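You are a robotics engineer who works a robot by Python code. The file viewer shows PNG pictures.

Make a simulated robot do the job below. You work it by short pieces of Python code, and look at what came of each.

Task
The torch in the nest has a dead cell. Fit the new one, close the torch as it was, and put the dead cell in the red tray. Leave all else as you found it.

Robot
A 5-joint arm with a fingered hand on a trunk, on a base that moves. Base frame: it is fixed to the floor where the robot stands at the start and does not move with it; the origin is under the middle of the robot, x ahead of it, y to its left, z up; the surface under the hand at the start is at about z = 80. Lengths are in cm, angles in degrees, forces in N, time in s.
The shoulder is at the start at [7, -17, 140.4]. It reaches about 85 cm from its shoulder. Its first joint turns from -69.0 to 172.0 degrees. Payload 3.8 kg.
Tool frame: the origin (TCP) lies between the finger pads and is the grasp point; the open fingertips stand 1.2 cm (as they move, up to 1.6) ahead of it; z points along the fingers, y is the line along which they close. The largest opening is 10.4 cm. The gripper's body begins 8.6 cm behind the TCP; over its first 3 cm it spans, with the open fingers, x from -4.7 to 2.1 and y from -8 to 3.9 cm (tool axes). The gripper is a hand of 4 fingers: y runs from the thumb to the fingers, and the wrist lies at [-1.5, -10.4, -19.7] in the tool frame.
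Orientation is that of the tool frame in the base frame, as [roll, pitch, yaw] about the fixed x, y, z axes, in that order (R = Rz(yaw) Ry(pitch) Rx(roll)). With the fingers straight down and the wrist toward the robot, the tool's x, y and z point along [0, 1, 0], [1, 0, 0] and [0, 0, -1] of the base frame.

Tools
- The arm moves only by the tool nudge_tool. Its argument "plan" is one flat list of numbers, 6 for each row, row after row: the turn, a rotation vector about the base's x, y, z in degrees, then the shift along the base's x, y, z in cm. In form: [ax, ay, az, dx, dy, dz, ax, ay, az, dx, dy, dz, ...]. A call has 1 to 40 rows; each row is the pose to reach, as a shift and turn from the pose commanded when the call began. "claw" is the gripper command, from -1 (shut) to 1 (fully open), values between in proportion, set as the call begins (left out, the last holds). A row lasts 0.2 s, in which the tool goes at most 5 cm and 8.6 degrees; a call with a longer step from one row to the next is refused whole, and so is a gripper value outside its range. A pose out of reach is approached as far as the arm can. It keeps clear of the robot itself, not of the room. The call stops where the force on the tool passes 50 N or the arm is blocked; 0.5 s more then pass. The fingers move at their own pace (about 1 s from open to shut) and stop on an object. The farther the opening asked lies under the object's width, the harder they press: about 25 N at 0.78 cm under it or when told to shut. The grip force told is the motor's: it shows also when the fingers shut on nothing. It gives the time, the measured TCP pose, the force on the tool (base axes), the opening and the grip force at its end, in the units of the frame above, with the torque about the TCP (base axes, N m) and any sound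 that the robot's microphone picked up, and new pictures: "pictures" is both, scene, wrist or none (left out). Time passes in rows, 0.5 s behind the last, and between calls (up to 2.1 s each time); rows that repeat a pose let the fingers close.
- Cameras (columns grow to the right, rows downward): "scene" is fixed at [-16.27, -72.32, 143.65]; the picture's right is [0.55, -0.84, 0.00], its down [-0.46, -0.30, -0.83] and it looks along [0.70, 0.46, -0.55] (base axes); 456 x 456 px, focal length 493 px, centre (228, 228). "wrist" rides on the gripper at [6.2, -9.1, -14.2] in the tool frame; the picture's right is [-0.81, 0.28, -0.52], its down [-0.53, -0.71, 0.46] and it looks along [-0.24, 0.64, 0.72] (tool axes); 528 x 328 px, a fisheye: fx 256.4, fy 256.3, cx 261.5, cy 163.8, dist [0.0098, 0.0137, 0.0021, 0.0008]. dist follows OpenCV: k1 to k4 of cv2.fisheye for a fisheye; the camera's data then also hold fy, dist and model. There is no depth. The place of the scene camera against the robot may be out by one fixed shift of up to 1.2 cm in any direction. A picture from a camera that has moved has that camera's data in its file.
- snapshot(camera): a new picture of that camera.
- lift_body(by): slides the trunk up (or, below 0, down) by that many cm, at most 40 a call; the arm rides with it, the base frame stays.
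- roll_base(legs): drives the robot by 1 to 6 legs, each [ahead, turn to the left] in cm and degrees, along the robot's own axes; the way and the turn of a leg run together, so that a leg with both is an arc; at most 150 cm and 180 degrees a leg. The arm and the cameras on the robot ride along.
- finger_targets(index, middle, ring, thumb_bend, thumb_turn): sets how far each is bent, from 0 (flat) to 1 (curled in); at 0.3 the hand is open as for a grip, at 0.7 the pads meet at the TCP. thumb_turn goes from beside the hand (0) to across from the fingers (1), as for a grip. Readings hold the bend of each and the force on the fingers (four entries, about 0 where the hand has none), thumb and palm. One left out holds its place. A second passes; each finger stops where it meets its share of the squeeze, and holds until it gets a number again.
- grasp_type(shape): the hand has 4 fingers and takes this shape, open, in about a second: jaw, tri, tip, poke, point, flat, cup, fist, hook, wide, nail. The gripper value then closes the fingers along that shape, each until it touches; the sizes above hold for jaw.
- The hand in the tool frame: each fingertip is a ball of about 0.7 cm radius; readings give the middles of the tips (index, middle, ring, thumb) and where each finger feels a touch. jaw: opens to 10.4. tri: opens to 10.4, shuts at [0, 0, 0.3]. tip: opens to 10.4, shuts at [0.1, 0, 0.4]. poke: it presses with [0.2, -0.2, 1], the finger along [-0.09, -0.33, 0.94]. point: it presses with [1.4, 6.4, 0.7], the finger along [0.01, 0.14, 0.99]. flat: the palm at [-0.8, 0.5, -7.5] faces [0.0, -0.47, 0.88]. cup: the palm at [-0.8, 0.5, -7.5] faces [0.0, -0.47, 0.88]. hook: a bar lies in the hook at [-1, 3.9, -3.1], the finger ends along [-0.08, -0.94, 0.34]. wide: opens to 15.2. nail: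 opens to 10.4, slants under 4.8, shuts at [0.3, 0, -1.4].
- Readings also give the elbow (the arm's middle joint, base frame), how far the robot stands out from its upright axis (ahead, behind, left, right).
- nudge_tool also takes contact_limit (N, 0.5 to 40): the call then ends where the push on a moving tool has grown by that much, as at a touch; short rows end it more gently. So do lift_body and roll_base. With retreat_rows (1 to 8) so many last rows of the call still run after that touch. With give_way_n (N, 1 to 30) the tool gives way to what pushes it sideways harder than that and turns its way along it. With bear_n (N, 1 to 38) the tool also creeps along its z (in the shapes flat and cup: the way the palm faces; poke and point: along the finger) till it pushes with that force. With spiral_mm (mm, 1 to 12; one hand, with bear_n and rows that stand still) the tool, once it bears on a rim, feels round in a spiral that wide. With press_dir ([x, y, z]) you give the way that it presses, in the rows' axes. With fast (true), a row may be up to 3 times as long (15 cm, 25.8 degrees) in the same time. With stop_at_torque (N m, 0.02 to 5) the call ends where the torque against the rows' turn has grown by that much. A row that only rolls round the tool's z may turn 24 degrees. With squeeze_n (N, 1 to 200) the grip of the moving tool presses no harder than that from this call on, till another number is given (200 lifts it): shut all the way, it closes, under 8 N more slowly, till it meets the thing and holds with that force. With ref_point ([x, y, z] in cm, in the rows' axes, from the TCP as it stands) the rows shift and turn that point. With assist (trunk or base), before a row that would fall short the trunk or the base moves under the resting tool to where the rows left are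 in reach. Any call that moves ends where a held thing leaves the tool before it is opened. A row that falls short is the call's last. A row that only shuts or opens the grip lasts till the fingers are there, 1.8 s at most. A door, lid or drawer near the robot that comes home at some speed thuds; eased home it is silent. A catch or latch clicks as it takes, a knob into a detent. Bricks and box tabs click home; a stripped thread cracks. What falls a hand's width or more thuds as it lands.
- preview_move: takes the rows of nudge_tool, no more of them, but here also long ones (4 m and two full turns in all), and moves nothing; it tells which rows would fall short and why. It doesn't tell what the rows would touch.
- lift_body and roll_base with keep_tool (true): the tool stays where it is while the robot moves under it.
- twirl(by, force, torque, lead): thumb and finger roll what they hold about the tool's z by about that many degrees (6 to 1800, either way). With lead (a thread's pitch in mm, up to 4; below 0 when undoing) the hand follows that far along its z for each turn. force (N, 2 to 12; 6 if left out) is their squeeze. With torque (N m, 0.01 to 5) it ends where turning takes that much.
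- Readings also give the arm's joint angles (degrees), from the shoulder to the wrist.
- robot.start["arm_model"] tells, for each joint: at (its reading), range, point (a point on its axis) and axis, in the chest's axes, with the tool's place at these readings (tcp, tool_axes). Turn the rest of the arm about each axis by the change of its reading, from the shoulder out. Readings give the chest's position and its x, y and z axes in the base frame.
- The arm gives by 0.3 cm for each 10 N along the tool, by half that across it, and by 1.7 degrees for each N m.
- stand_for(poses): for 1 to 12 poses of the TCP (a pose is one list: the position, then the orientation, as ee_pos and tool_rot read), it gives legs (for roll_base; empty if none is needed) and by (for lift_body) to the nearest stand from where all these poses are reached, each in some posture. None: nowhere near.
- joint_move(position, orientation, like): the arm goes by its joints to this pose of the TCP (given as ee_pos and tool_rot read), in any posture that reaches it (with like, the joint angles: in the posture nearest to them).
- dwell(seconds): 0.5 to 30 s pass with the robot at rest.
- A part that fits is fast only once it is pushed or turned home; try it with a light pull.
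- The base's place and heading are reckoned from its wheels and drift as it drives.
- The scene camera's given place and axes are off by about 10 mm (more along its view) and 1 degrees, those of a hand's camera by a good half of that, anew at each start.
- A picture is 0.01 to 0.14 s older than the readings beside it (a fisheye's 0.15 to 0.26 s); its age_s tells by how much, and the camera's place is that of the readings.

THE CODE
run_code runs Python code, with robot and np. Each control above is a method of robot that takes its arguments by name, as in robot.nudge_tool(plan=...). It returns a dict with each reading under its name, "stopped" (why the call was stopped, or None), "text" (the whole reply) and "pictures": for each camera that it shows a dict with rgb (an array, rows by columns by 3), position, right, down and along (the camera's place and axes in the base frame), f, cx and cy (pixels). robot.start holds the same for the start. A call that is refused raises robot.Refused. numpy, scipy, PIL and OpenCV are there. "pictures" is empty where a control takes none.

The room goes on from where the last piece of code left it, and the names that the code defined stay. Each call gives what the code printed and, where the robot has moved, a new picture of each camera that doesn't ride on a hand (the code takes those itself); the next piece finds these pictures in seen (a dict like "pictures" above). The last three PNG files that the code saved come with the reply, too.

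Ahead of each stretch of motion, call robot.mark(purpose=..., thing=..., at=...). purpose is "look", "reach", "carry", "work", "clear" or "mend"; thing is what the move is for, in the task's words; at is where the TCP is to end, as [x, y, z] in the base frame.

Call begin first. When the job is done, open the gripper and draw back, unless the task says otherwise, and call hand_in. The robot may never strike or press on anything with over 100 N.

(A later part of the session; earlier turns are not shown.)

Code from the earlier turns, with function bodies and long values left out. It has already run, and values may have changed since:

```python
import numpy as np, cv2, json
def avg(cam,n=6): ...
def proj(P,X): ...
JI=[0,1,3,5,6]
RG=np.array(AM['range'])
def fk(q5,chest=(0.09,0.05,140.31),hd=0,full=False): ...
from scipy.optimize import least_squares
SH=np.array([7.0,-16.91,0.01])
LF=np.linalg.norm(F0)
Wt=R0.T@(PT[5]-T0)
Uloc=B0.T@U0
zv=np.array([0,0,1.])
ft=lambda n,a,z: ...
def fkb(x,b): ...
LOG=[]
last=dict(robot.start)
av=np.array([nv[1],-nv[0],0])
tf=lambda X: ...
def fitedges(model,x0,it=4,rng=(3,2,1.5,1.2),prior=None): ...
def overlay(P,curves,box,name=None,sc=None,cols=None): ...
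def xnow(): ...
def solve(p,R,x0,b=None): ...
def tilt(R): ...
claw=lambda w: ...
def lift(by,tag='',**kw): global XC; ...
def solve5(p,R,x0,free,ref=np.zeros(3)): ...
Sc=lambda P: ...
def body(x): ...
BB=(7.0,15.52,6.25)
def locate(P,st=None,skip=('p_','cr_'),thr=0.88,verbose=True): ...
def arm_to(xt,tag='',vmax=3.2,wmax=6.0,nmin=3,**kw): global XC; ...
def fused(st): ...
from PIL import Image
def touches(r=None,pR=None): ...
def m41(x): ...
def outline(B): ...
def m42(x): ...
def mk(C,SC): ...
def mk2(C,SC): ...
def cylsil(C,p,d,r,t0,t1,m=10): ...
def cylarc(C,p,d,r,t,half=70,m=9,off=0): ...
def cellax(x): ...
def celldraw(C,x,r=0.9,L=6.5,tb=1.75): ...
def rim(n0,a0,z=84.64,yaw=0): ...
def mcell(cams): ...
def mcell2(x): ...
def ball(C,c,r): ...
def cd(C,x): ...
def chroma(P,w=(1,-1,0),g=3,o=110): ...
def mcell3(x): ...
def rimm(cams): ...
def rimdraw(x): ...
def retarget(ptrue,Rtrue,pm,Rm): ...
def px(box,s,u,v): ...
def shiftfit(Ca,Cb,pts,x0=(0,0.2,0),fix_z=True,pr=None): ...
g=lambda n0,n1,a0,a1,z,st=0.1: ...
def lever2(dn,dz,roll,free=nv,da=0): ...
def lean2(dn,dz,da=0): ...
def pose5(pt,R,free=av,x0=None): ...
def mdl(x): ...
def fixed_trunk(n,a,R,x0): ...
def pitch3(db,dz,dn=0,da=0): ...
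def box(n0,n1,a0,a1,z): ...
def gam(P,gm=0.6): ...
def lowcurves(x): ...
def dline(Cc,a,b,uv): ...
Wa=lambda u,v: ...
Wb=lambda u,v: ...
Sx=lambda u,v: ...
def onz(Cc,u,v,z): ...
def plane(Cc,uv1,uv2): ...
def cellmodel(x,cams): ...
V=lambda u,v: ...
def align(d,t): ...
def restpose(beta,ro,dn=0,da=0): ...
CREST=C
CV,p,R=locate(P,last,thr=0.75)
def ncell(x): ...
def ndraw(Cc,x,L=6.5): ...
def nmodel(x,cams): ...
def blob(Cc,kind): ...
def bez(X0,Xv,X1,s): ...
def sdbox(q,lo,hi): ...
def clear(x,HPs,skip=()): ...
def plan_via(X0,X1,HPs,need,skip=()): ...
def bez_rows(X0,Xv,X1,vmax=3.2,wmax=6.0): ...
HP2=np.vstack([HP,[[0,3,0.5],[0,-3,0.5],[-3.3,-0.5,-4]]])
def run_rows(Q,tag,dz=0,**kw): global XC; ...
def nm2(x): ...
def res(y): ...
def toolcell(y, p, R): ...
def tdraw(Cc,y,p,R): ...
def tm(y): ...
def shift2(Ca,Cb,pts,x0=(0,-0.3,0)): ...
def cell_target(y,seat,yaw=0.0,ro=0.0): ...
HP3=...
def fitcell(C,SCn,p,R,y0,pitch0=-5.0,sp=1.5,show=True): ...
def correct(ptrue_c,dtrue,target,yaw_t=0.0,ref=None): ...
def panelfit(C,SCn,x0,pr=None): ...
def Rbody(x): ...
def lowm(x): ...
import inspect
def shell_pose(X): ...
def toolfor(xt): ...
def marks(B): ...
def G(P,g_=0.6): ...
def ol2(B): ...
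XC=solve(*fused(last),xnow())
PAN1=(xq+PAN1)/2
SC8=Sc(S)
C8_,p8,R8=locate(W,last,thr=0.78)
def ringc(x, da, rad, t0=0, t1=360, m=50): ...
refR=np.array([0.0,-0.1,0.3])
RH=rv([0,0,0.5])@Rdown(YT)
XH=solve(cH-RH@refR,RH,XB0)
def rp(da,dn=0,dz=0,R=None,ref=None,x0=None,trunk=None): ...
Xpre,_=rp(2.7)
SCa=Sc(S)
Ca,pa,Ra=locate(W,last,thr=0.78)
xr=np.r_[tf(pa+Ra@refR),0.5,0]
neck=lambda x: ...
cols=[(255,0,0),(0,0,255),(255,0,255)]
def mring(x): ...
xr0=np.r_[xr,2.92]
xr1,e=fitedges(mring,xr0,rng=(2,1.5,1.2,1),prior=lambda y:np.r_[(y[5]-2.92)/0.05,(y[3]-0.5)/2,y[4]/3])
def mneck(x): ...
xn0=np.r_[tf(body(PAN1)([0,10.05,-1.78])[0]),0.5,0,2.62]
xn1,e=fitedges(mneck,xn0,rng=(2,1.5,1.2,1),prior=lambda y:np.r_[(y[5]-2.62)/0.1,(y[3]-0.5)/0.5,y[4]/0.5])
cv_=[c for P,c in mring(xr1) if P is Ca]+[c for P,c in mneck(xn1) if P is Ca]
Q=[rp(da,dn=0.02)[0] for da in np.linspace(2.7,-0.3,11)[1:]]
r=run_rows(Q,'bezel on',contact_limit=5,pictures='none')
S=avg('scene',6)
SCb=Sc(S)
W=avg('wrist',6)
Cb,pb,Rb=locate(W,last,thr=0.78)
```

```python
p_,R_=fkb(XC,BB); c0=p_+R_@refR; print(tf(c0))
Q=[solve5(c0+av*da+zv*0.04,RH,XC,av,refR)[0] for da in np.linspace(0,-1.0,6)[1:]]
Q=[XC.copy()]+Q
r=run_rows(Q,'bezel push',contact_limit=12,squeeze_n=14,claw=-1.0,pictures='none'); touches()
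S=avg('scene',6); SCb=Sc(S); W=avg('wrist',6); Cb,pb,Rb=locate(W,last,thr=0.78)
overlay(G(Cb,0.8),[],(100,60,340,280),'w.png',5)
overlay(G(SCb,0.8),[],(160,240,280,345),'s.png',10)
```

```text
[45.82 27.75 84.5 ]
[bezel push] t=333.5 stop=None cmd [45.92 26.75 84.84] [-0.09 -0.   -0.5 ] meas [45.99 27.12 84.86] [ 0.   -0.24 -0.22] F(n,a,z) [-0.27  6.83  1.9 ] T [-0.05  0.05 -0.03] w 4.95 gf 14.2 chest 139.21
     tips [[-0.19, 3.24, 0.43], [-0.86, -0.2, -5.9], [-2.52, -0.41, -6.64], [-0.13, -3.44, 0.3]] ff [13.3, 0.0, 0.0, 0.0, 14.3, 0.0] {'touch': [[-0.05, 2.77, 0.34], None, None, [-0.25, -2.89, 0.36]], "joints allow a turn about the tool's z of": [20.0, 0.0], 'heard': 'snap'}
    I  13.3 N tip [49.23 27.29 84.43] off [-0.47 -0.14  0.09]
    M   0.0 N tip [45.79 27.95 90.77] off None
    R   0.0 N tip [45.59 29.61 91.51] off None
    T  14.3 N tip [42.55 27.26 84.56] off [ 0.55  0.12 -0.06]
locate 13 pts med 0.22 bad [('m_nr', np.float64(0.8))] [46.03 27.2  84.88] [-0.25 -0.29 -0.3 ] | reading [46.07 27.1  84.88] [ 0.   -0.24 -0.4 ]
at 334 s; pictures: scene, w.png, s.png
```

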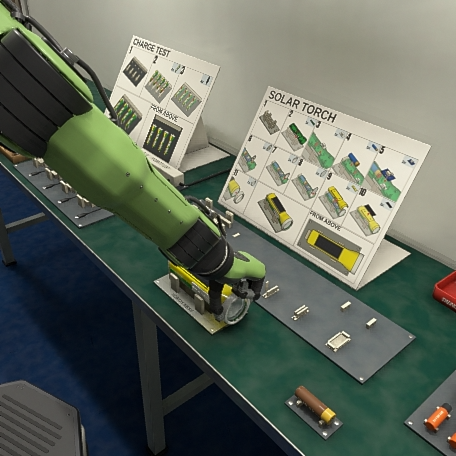

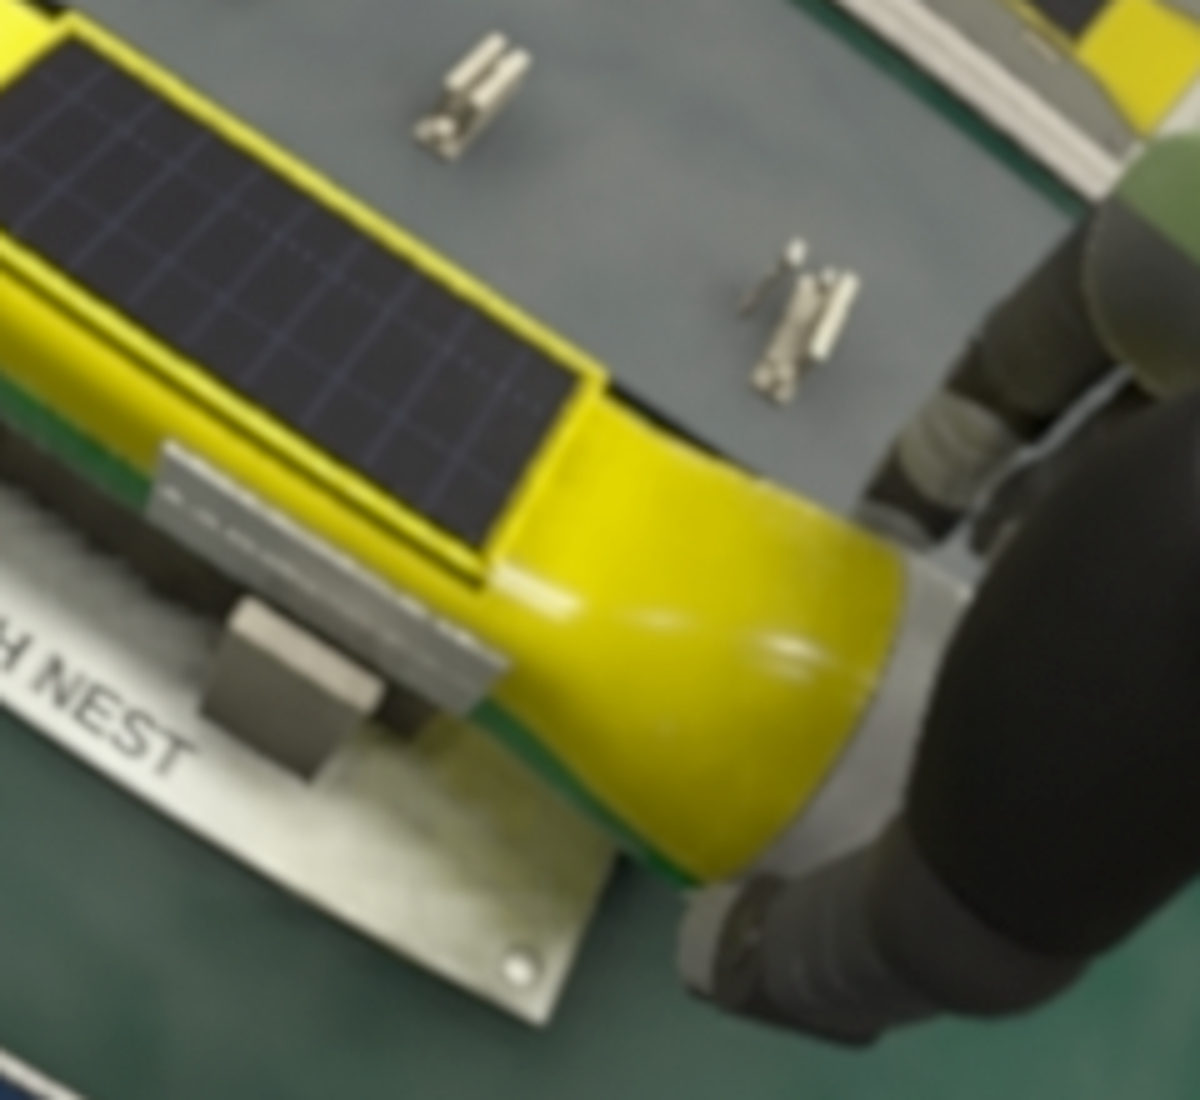

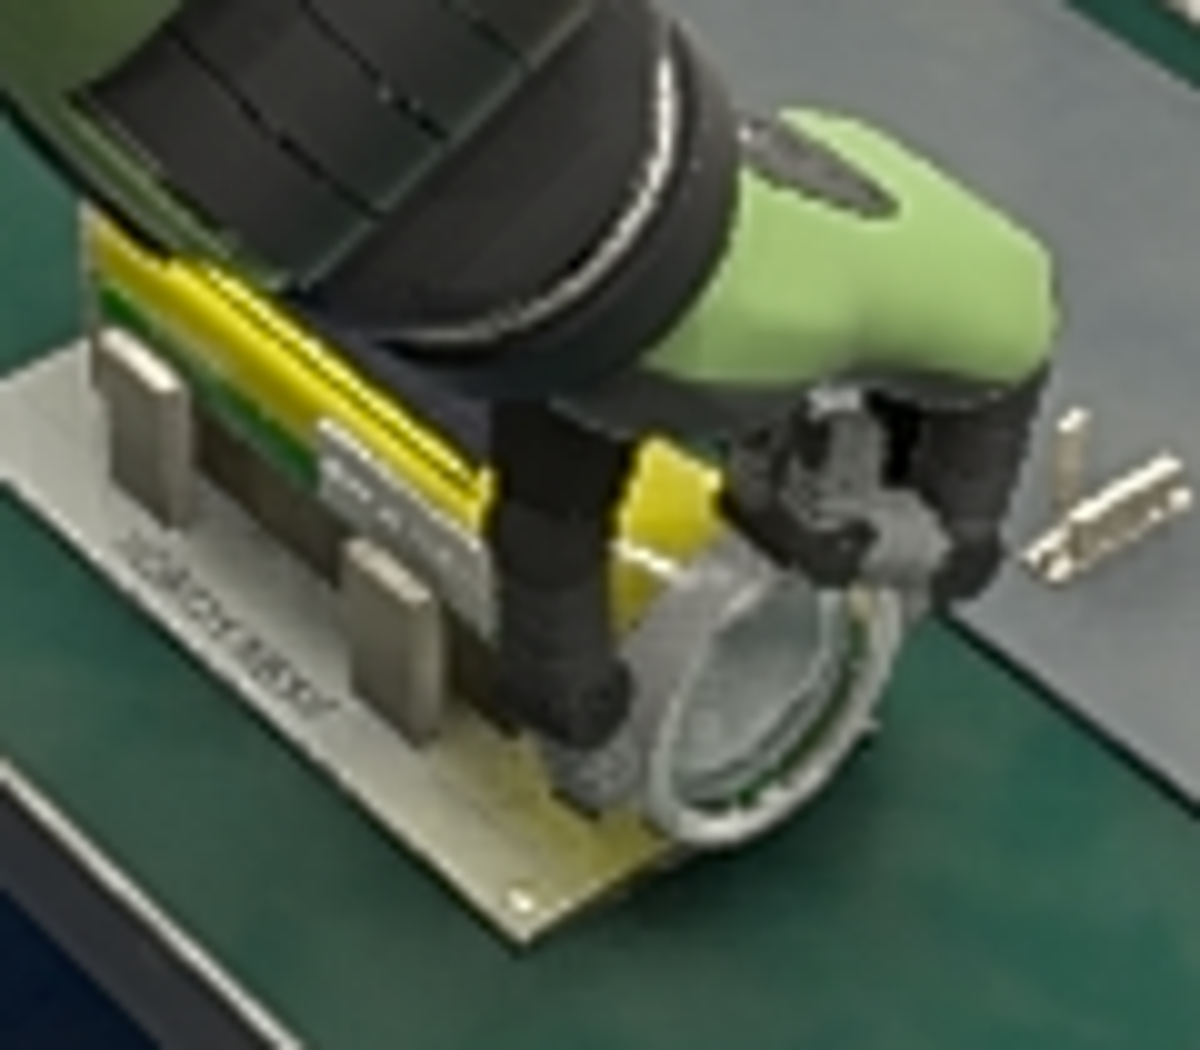

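```python
robot.mark(purpose="clear",thing="torch bezel",at=[float(v) for v in ft(46.0,27.2,91.0)])
p_,R_=fkb(XC,BB)
Xu=solve5(p_+R_@refR+av*0.45,RH,XC,av,refR)[0]
r=run_rows([Xu],'release bezel',claw=claw(7.0),pictures='none'); touches()
r=lift(5.0,'rise from bezel')
if r['stopped']:
    XC=solve(*fused(last),xnow()); r=lift(89.9-tf(fused(last)[0])[2],'rise2')
tags=[(i,l[0]) for i,l in enumerate(LOG)]
for i,l in enumerate(LOG):
    p,R=fused(l[1])
    if tf(p)[1]>44 and i>5: print(i,l[0],'t%.0f'%l[1]['t'],tf(p),tilt(R).round(1),'w',l[1]['grip_width'],'gf',l[1]['grip_force'],np.round(l[1]['joint angles'],1),l[1]['chest position'][2],l[1]['fingertips'],l[1].get('touch'))
print({k:v for k,v in last.items() if 'stand' in k or 'robot' in k})
S=avg('scene',8); SCc=Sc(S); W=avg('wrist',8); Cc_,pc,Rc_=locate(W,last,thr=0.78)
overlay(G(Cc_,0.8),[],(60,60,340,300),'w.png',5)
overlay(G(SCc,0.8),[],(160,240,280,345),'s.png',10)
```

```text
[release bezel] t=334.9 stop=None cmd [45.92 27.2  84.84] [-0.13 -0.   -0.5 ] meas [46.07 27.35 84.86] [-0.23  0.04 -0.52] F(n,a,z) [-0.88  0.56  3.4 ] T [-0.05  0.01 -0.02] w 6.85 gf 0.0 chest 139.17
     tips [[-0.06, 4.24, 0.34], [-0.93, -0.45, -4.82], [-2.48, -0.7, -5.6], [-0.06, -4.28, 0.24]] ff [0.0, 3.2, 0.1, 0.0, 0.0, 0.1] {'touch': [None, [-0.95, 0.24, -2.54], None, None], "joints allow a turn about the tool's z of": [20.0, 0.0]}
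    I   0.0 N tip [50.31 27.37 84.53] off None
    M   3.2 N tip [45.61 28.29 89.67] off [ 0.7   0.01 -2.28]
    R   0.1 N tip [45.37 29.84 90.45] off None
    T   0.0 N tip [41.79 27.45 84.6 ] off None
[rise from bezel] t=336.1 stop=None cmd [45.92 27.2  89.84] [-0.13 -0.   -0.5 ] meas [46.   27.29 89.81] [-0.11  0.09 -0.54] F(n,a,z) [-0.66 -0.13  0.3 ] T [0.04 0.04 0.  ] w 6.85 gf 0.1 chest 144.15
     tips [[-0.06, 4.24, 0.34], [-0.83, -0.37, -4.64], [-2.53, -0.72, -5.53], [-0.06, -4.28, 0.24]] ff [0.0, 0.0, 0.1, 0.0, 0.0, 0.1] {}
144 carry dead cell t242 [44.37 44.35 98.15] [-3.6  7.8 -3.4] w 1.0 gf 28.1 [-46.7  70.1   0.   34.1   0.   49.2  88.7] 142.49 [[0.12, 1.72, -1.2], [-0.88, -0.22, -5.87], [-3.0, 6.73, -0.34], [0.4, -0.67, -1.54]] [[0.28, 1.26, -0.76], None, None, [0.23, -0.27, -1.16]]
145 over rest t243 [ 42.81  48.75 100.06] [-0.9  0.  -4.6] w 1.0 gf 28.0 [-49.9  72.1   0.   29.8   0.   49.1  85.6] 142.49 [[0.12, 1.72, -1.2], [-0.88, -0.22, -5.87], [-3.0, 6.73, -0.34], [0.4, -0.67, -1.54]] [[0.2, 1.4, -0.77], None, None, [0.21, -0.33, -1.07]]
146 down to rest t246 [42.81 48.81 84.45] [-0.9 -0.1 -4.5] w 1.0 gf 27.9 [-49.9  72.1   0.   29.8   0.   49.   85.6] 126.92 [[0.12, 1.72, -1.2], [-0.88, -0.22, -5.87], [-3.0, 6.73, -0.34], [0.4, -0.67, -1.54]] [[0.19, 1.28, -0.8], None, None, [0.24, -0.23, -1.18]]
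147 set cell t248 [42.81 48.82 81.17] [-1.1  0.2 -4.4] w 0.98 gf 30.9 [-49.8  72.2   0.   29.3   0.   49.7  85.8] 123.34 [[0.25, 1.74, -1.18], [-0.88, -0.22, -5.87], [-3.0, 6.73, -0.34], [0.5, -0.7, -1.61]] [[0.19, 1.38, -0.97], None, None, [0.35, -0.33, -1.2]]
148 unload t249 [42.77 48.85 81.26] [-1.   0.3 -4.7] w 0.98 gf 29.2 [-49.9  72.3   0.   29.1   0.   50.   85.9] 123.36 [[0.25, 1.74, -1.18], [-0.88, -0.22, -5.87], [-3.0, 6.73, -0.34], [0.5, -0.7, -1.61]] [[0.09, 1.43, -1.01], None, None, [0.25, -0.34, -1.18]]
149 let go t250 [42.8 48.8 81.1] [-0.8  0.1 -4.6] w 5.68 gf 1.6 [-50.1  72.3   0.   29.6   0.   49.5  85.9] 123.43 [[0.55, 2.01, -0.89], [-0.88, -0.22, -5.87], [-3.22, 9.71, -2.34], [-0.52, -5.07, 0.19]] [[0.62, 1.39, -0.87], None, None, None]
150 index off t252 [42.77 48.8  81.08] [-0.7  0.1 -4.6] w 7.77 gf 0.2 [-50.2  72.3   0.   29.7   0.   49.4  85.9] 123.42 [[0.53, 4.22, -0.08], [-0.88, -0.22, -5.87], [-3.22, 9.71, -2.34], [-0.04, -4.97, 0.29]] [None, None, None, [0.02, -5.03, 1.06]]
151 rise t254 [42.75 48.69 95.01] [-1.  -0.1 -4.4] w 7.67 gf 0.0 [-49.8  71.9   0.   30.    0.   48.6  85.4] 137.87 [[0.54, 4.58, 0.41], [-0.88, -0.22, -5.87], [-3.22, 9.71, -2.34], [0.21, -4.64, 0.32]] None
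152 nail t255 [42.82 48.71 95.11] [-1.  -0.1 -4.4] w 9.21 gf 0.0 [-49.8  71.9   0.   30.    0.   48.7  85.4] 137.87 [[-0.04, 5.7, 0.32], [-0.9, -0.43, -4.79], [-2.44, -0.82, -5.05], [0.14, -5.92, 0.16]] None
{'robot x, y, heading': [7.28, 15.46, 6.0], 'stands out': [29.6, 27.2, 30.9, 62.6]}
locate 18 pts med 0.15 bad [('s1', np.float64(0.6))] [45.95 27.33 89.92] [-0.2   0.   -0.44] | reading [45.92 27.34 89.9 ] [-0.11  0.04 -0.54]
at 336 s; pictures: scene, w.png, s.png
```

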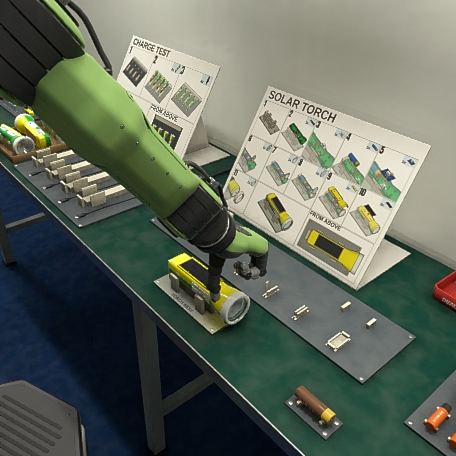

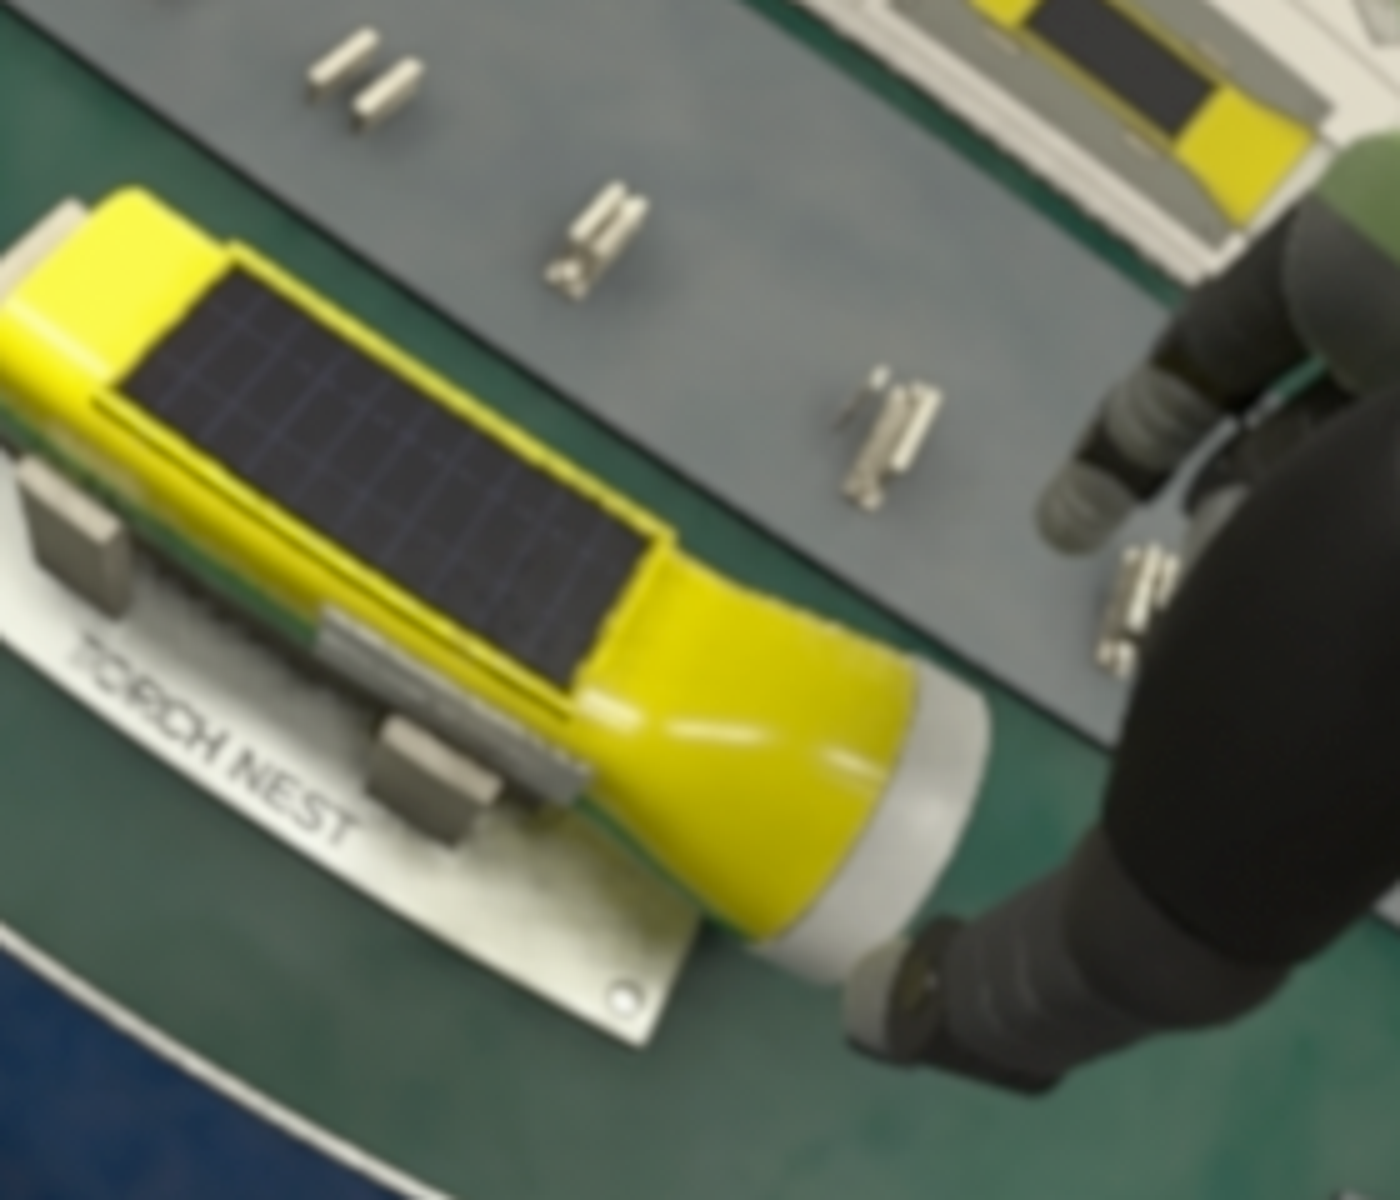

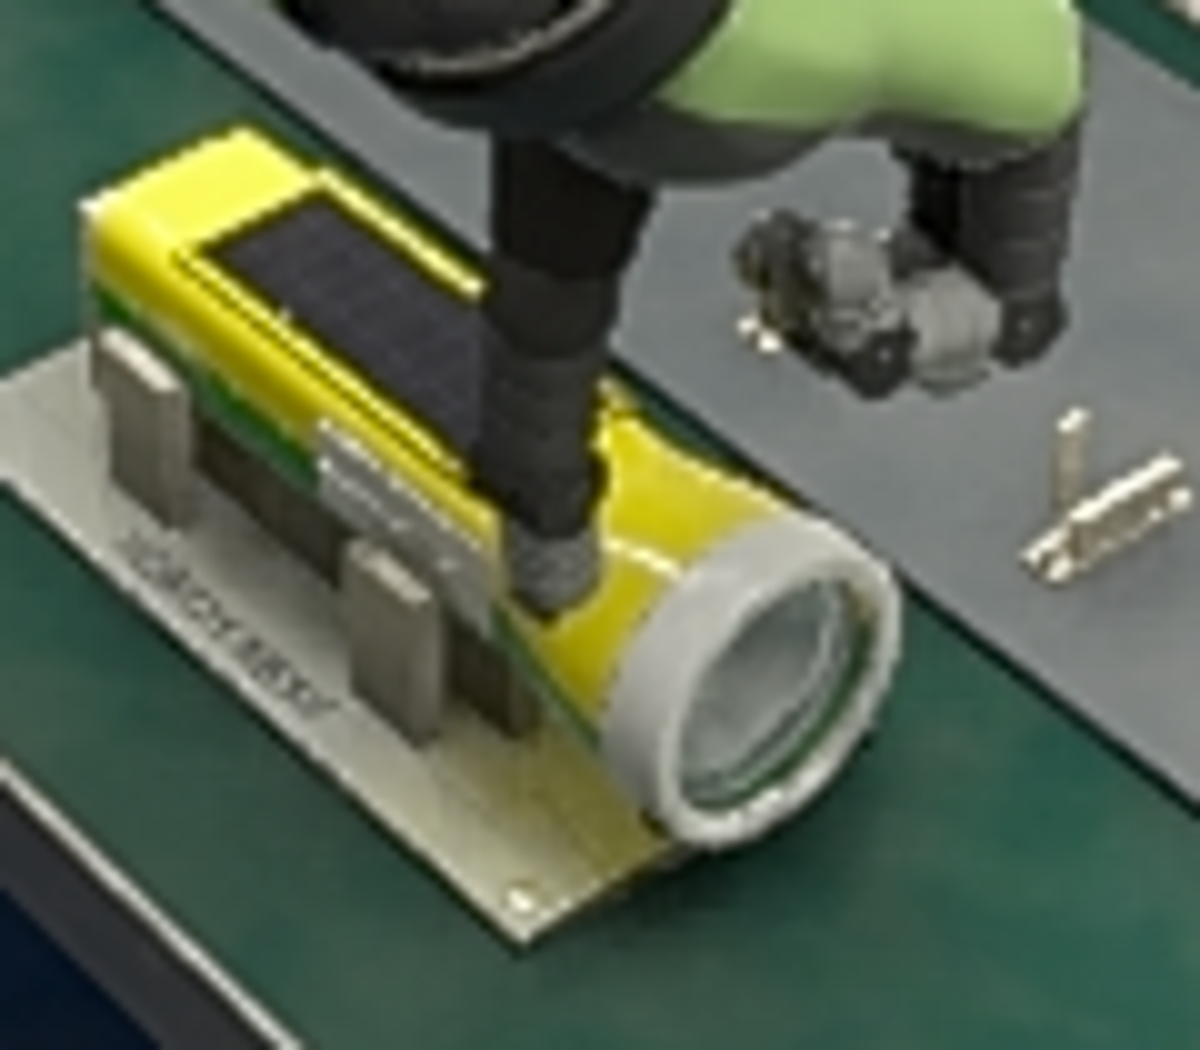

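```python
S0=robot.start['pictures']['scene']
a0=np.array(Image.fromarray(S0['rgb']).crop((160,240,280,345)).resize((720,630),Image.BICUBIC))
a1=np.array(Image.fromarray(SCc['rgb']).crop((160,240,280,345)).resize((720,630),Image.BICUBIC))
Image.fromarray(np.hstack([a0,a1])).save('cmp.png')
tr=[ft(n,a,83.0) for n,a in ((81,44.5),(81,55.5),(89.5,55.5),(89.5,44.5),(81,44.5))]
for nm,Cx in (('w.png',CREST),('w2.png',CV)):
    uv=proj(Cx,np.array(tr)); c=uv.mean(0).astype(int); print(uv.round(0))
    box_=(max(0,c[0]-70),max(0,c[1]-60),min(528,c[0]+70),min(328,c[1]+60))
    overlay(G(Cx,0.7),[np.array(tr)],box_,nm,8,[(0,255,255)])
for i,l in enumerate(LOG):
    if 152<=i<=162:
        p,R=fused(l[1]); print(i,l[0],'t%.0f'%l[1]['t'],tf(p),tilt(R).round(1),'w',l[1]['grip_width'],'gf',l[1]['grip_force'],l[1]['fingertips'],l[1].get('touch'))
```

```text
[[309.  33.]
 [351.  72.]
 [353.  58.]
 [316.  24.]
 [309.  33.]]
[[277.  70.]
 [316. 103.]
 [322.  87.]
 [287.  57.]
 [277.  70.]]
152 nail t255 [42.82 48.71 95.11] [-1.  -0.1 -4.4] w 9.21 gf 0.0 [[-0.04, 5.7, 0.32], [-0.9, -0.43, -4.79], [-2.44, -0.82, -5.05], [0.14, -5.92, 0.16]] None
153 to new cell t261 [62.21 21.99 85.49] [-3.6  4.  86.9] w 3.02 gf 0.1 [[0.2, 2.23, -1.41], [-0.92, -0.34, -4.64], [-2.53, -0.67, -5.5], [0.22, -2.31, -1.53]] None
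154 trim t262 [61.96 21.66 85.77] [-3.7  4.1 87.6] w 3.02 gf 0.2 [[0.2, 2.23, -1.41], [-0.92, -0.34, -4.64], [-2.53, -0.67, -5.5], [0.22, -2.31, -1.53]] None
155 down to cell t266 [62.   21.68 80.44] [-3.7  4.  87.6] w 3.02 gf 0.0 [[0.2, 2.23, -1.41], [-0.92, -0.34, -4.64], [-2.53, -0.67, -5.5], [0.22, -2.31, -1.53]] None
156 close new cell t267 [62.01 21.68 80.47] [-3.7  4.  87.6] w 1.13 gf 17.9 [[0.99, 1.22, -1.28], [-0.96, -0.37, -5.49], [-2.52, -0.6, -6.3], [0.17, -1.53, -1.45]] [[0.88, 0.73, -0.96], None, None, [0.71, -0.99, -0.89]]
157 lift new cell t269 [61.97 21.63 90.41] [-3.8  3.9 87.7] w 1.03 gf 18.1 [[0.26, 1.3, -1.35], [-0.92, -0.24, -5.77], [-2.54, -0.44, -6.49], [0.29, -1.48, -1.49]] [[0.1, 0.72, -0.91], None, None, [0.17, -0.88, -0.96]]
158 carry new cell t275 [45.83 15.56 90.41] [ 0.   4.8 -3.9] w 1.0 gf 17.8 [[0.32, 1.22, -1.36], [-0.92, -0.24, -5.77], [-2.52, -0.47, -6.52], [0.34, -1.55, -1.5]] [[-0.04, 0.83, -0.91], None, None, [0.01, -0.95, -1.06]]
159 over seat t276 [45.87 15.51 86.25] [ 0.1  4.8 -3.9] w 1.01 gf 18.0 [[0.42, 1.23, -1.31], [-0.92, -0.24, -5.77], [-2.52, -0.47, -6.52], [0.18, -1.44, -1.54]] [[-0.01, 0.71, -0.92], None, None, [0.11, -1.0, -0.99]]
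160 align cell t277 [45.7 15.6 85.6] [-0.1  4.8  3.1] w 1.01 gf 17.7 [[0.42, 1.23, -1.31], [-0.92, -0.24, -5.77], [-2.52, -0.47, -6.52], [0.18, -1.44, -1.54]] [[0.09, 0.82, -0.95], None, None, [0.13, -0.94, -1.0]]
161 settle t277 [45.71 15.61 85.6 ] [-0.1  4.8  3. ] w 1.01 gf 18.0 [[0.42, 1.23, -1.31], [-0.92, -0.24, -5.77], [-2.52, -0.47, -6.52], [0.18, -1.44, -1.54]] [[0.13, 0.86, -0.89], None, None, [0.12, -0.88, -0.98]]
162 into bay t279 [45.74 15.71 84.28] [0.  4.9 3. ] w 1.09 gf 18.2 [[0.42, 1.23, -1.31], [-0.92, -0.24, -5.77], [-2.52, -0.47, -6.52], [0.25, -1.49, -1.52]] [[0.15, 0.71, -0.98], None, None, [0.07, -0.95, -1.05]]
at 336 s; pictures: cmp.png, w.png, w2.png
```

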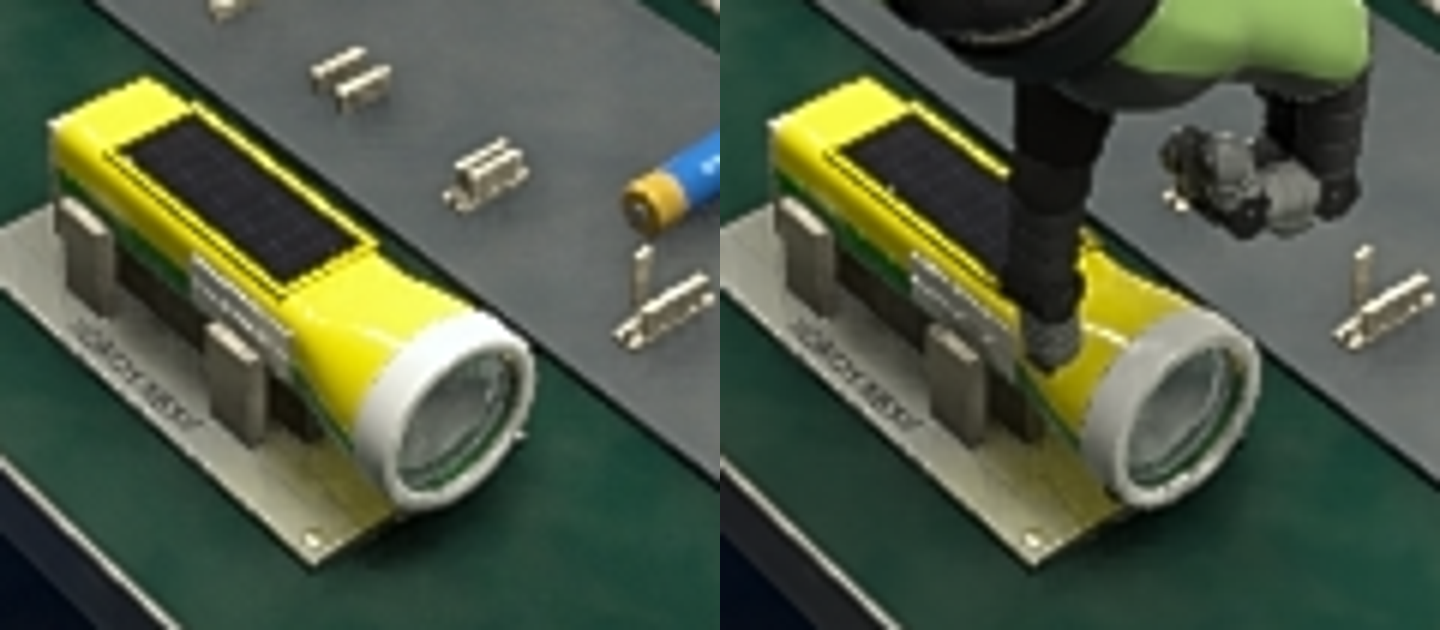

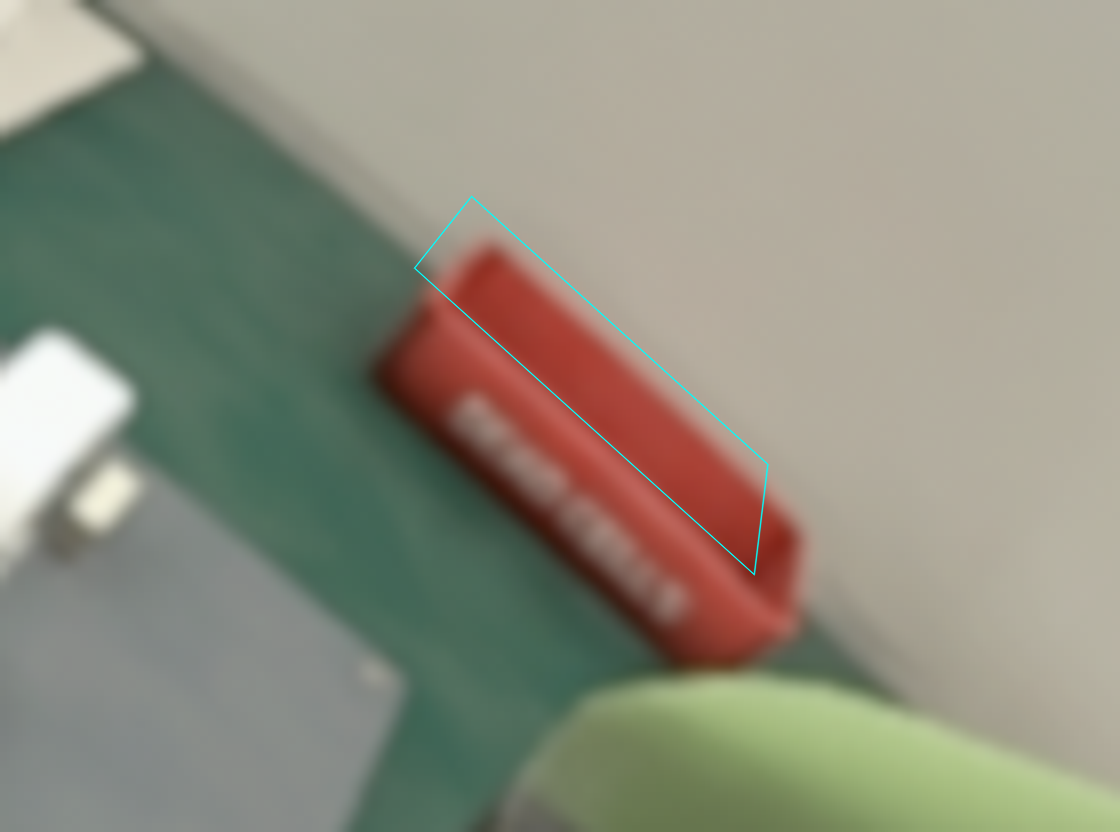

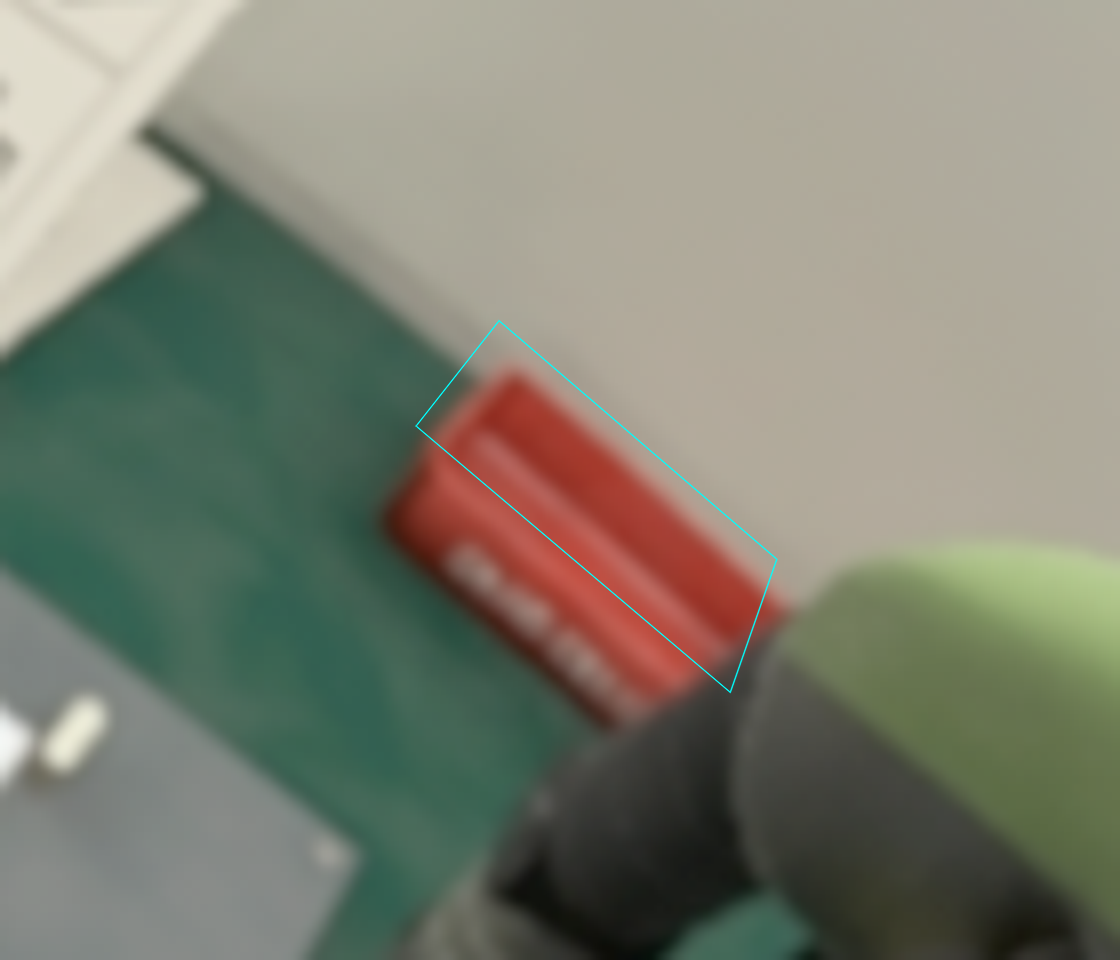

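```python
overlay(G(SCc,0.7),[],(376,220,456,330),'s.png',11)
for nm,Cx in (('w.png',C8_),('w2.png',Cc_)):
    overlay(G(Cx,0.7),[],(180,0,440,160),nm,5)
obs=[(CREST,'nl',(310.1,36.5)),(CREST,'fl',(318.3,29.8)),(CREST,'fr',(358.5,66.9)),(CREST,'nr',(356.6,79)),(CREST,'nlb',(303.5,46.5)),
     (CV,'nl',(277.5,72.6)),(CV,'fl',(289.1,62.6)),(CV,'nlb',(272.5,82)),(SCc,'nl',(434,286)),(SCc,'nlb',(432.7,298))]
def traypts(x):
    n,a,w,l,zt,yaw=x; B=body([n,a,0,yaw,0,0])
    return dict(nl=B([-w/2,-l/2,zt])[0],fl=B([w/2,-l/2,zt])[0],fr=B([w/2,l/2,zt])[0],nr=B([-w/2,l/2,zt])[0],nlb=B([-w/2,-l/2,80.1])[0])
s=least_squares(lambda x:np.ravel([proj(Cx,traypts(x)[k])[0]-uv for Cx,k,uv in obs]),[85,50,8,11,83,0]); print(s.x,s.fun.round(1)); TR=s.x
print(tf(CREST['position']),tf(CV['position']))
```

```text
[84.19 51.35  7.56 11.83 82.81 -2.18] [ 0.9  0.9 -0.1 -0.2 -0.4  0.2 -0.4  0.6 -1.3  0.6  1.4  1.3 -0.1 -0.2 -0.8  0.1  1.1 -0.7 -1.2 -1.9]
[32.74 43.6  98.31] [ 32.73  43.43 109.02]
at 336 s; pictures: s.png, w.png, w2.png
```

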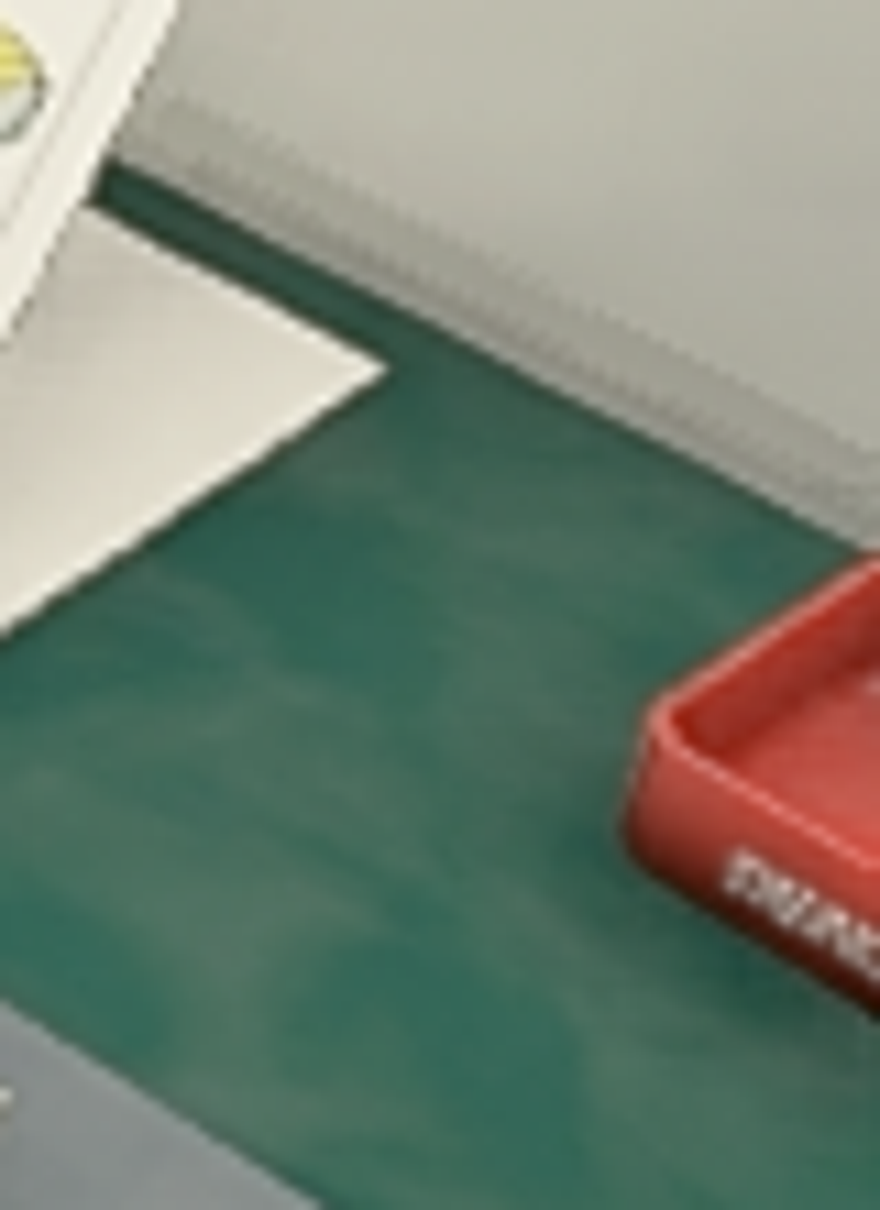

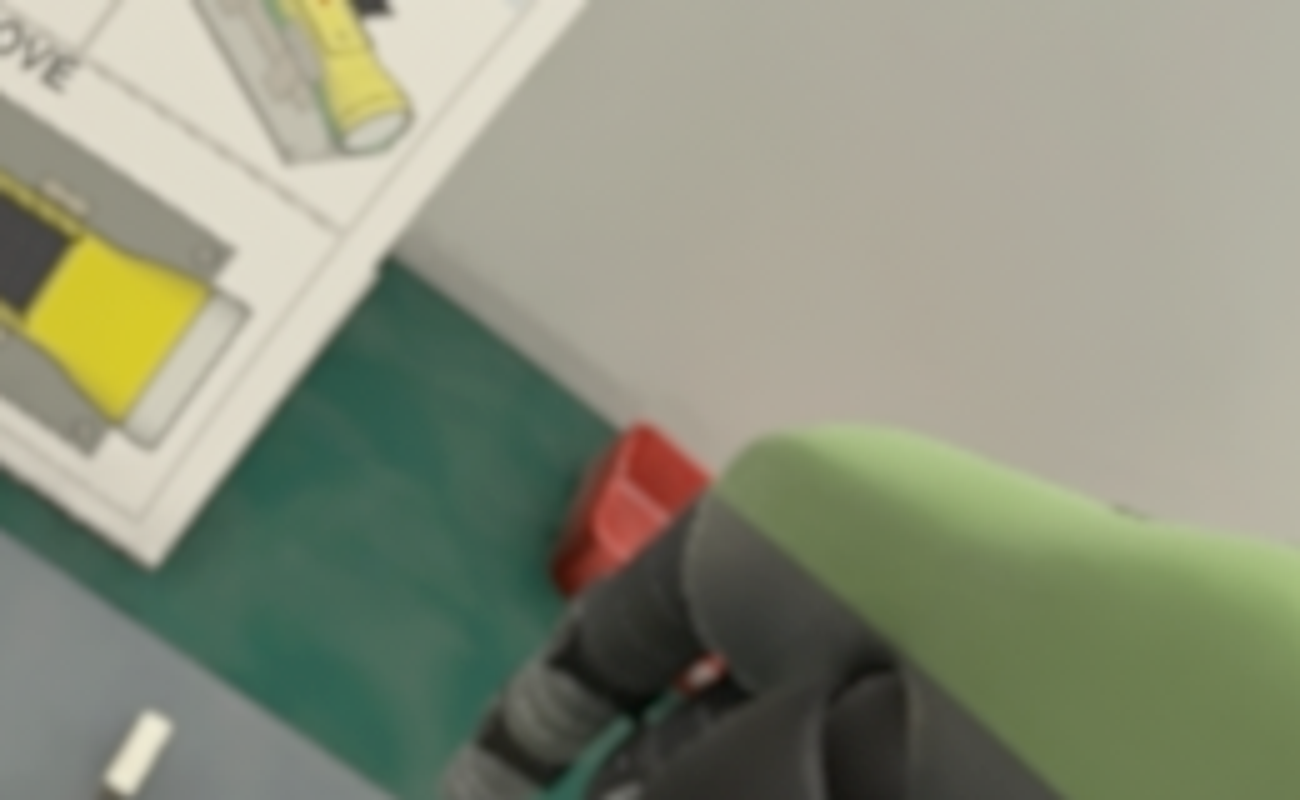

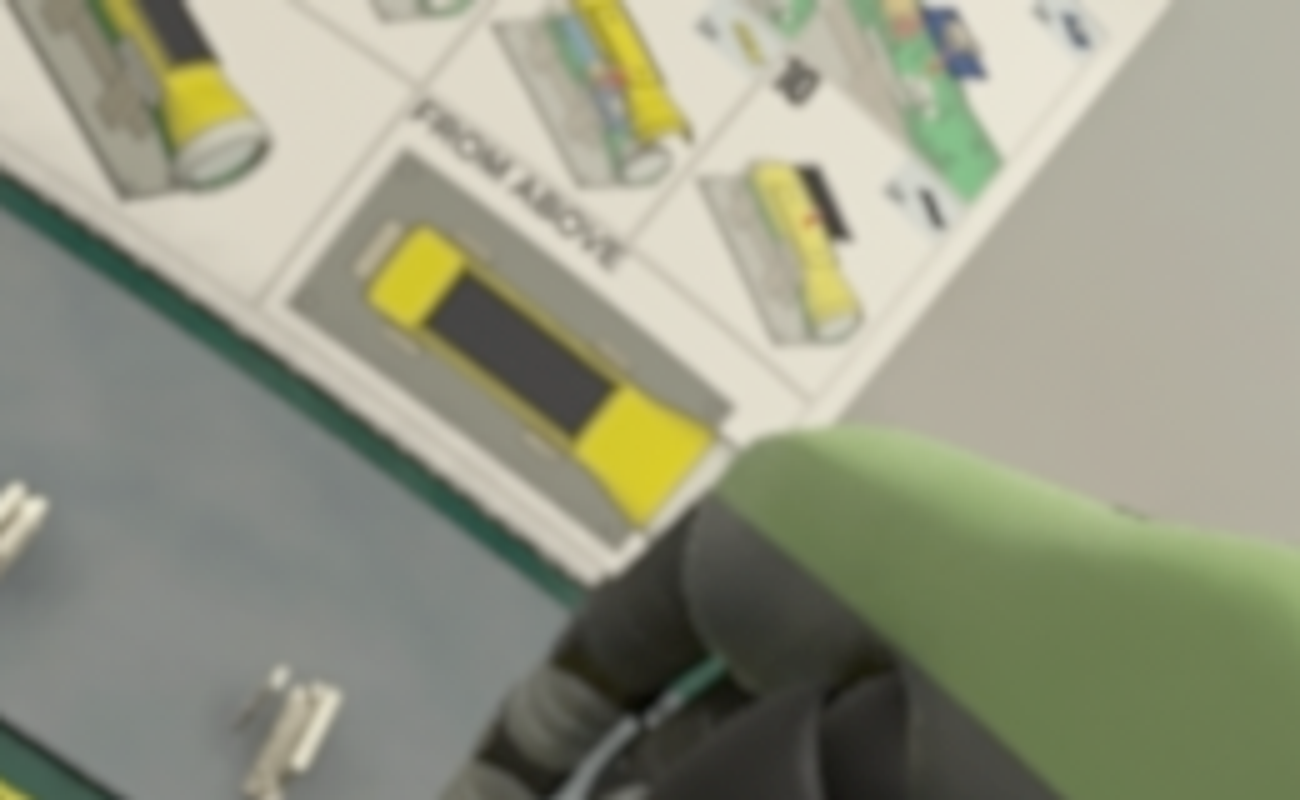

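```python
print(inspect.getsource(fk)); print(SH,Uloc,LF,Wt,RG[JI])
print('far edge',[tf(onz(SCc,u,v,80.08)) for u,v in ((376+110/11,220+158/11),(376+860/11,220+550/11))])
print('card foot',tf(onz(SCc,376+390/11,220+368/11,80.2)))
print(robot.start['stands out'],[ (l[0],l[1]['stands out']) for l in LOG[:6]])
print({k:last[k] for k in last if 'elbow' in k or 'chest' in k})
for l in LOG[:3]: print(l[0],l[1]['robot x, y, heading'])
print('base',tf(np.r_[BB[:2],0]))
for z in (20,25,30,35): print(z,[tf(onz(SCc,u/3,v/3,z)).round(1) for u,v in ((65,1140),(235,1225),(272,1365))])
print('leg',[tf(onz(SCc,u/3,v/3,0)).round(1) for u,v in ((445,1350),(478,1365),(500,1335))])
print(HP2.shape,HP3.shape,HP2.min(0),HP2.max(0),HP3.min(0),HP3.max(0))
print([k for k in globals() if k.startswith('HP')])
```

```text
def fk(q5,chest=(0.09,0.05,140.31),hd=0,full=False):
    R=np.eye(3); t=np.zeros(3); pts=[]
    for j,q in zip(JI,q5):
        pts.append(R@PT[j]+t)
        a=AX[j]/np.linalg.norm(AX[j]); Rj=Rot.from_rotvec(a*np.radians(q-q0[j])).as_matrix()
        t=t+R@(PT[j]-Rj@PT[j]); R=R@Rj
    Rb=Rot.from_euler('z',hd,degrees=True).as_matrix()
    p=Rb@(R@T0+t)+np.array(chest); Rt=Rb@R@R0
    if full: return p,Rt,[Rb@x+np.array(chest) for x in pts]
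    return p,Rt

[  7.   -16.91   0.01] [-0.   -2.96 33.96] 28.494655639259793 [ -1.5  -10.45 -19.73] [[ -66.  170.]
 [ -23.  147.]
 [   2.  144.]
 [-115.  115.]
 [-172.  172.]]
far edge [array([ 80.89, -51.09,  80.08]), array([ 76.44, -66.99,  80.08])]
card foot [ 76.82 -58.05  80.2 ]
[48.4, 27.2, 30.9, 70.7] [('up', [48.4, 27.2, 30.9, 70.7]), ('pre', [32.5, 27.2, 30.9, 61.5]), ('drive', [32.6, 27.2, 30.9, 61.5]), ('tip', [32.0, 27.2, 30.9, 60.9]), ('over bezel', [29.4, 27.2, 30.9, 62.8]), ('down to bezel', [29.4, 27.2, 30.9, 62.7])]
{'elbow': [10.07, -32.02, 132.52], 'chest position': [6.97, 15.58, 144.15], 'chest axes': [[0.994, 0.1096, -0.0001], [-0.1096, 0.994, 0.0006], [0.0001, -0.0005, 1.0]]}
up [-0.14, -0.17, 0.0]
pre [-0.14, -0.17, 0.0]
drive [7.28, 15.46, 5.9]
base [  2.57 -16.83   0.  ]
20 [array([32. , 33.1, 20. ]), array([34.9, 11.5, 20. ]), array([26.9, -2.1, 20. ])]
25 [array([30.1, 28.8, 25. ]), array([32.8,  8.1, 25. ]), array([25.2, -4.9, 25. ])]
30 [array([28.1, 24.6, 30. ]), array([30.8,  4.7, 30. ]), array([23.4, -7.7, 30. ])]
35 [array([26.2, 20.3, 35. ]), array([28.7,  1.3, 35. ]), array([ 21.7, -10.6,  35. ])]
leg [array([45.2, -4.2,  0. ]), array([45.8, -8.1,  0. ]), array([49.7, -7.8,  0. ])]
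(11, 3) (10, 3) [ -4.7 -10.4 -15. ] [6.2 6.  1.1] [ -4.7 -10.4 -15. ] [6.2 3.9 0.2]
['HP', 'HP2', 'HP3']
at 336 s; pictures: none, as the robot has not moved
```

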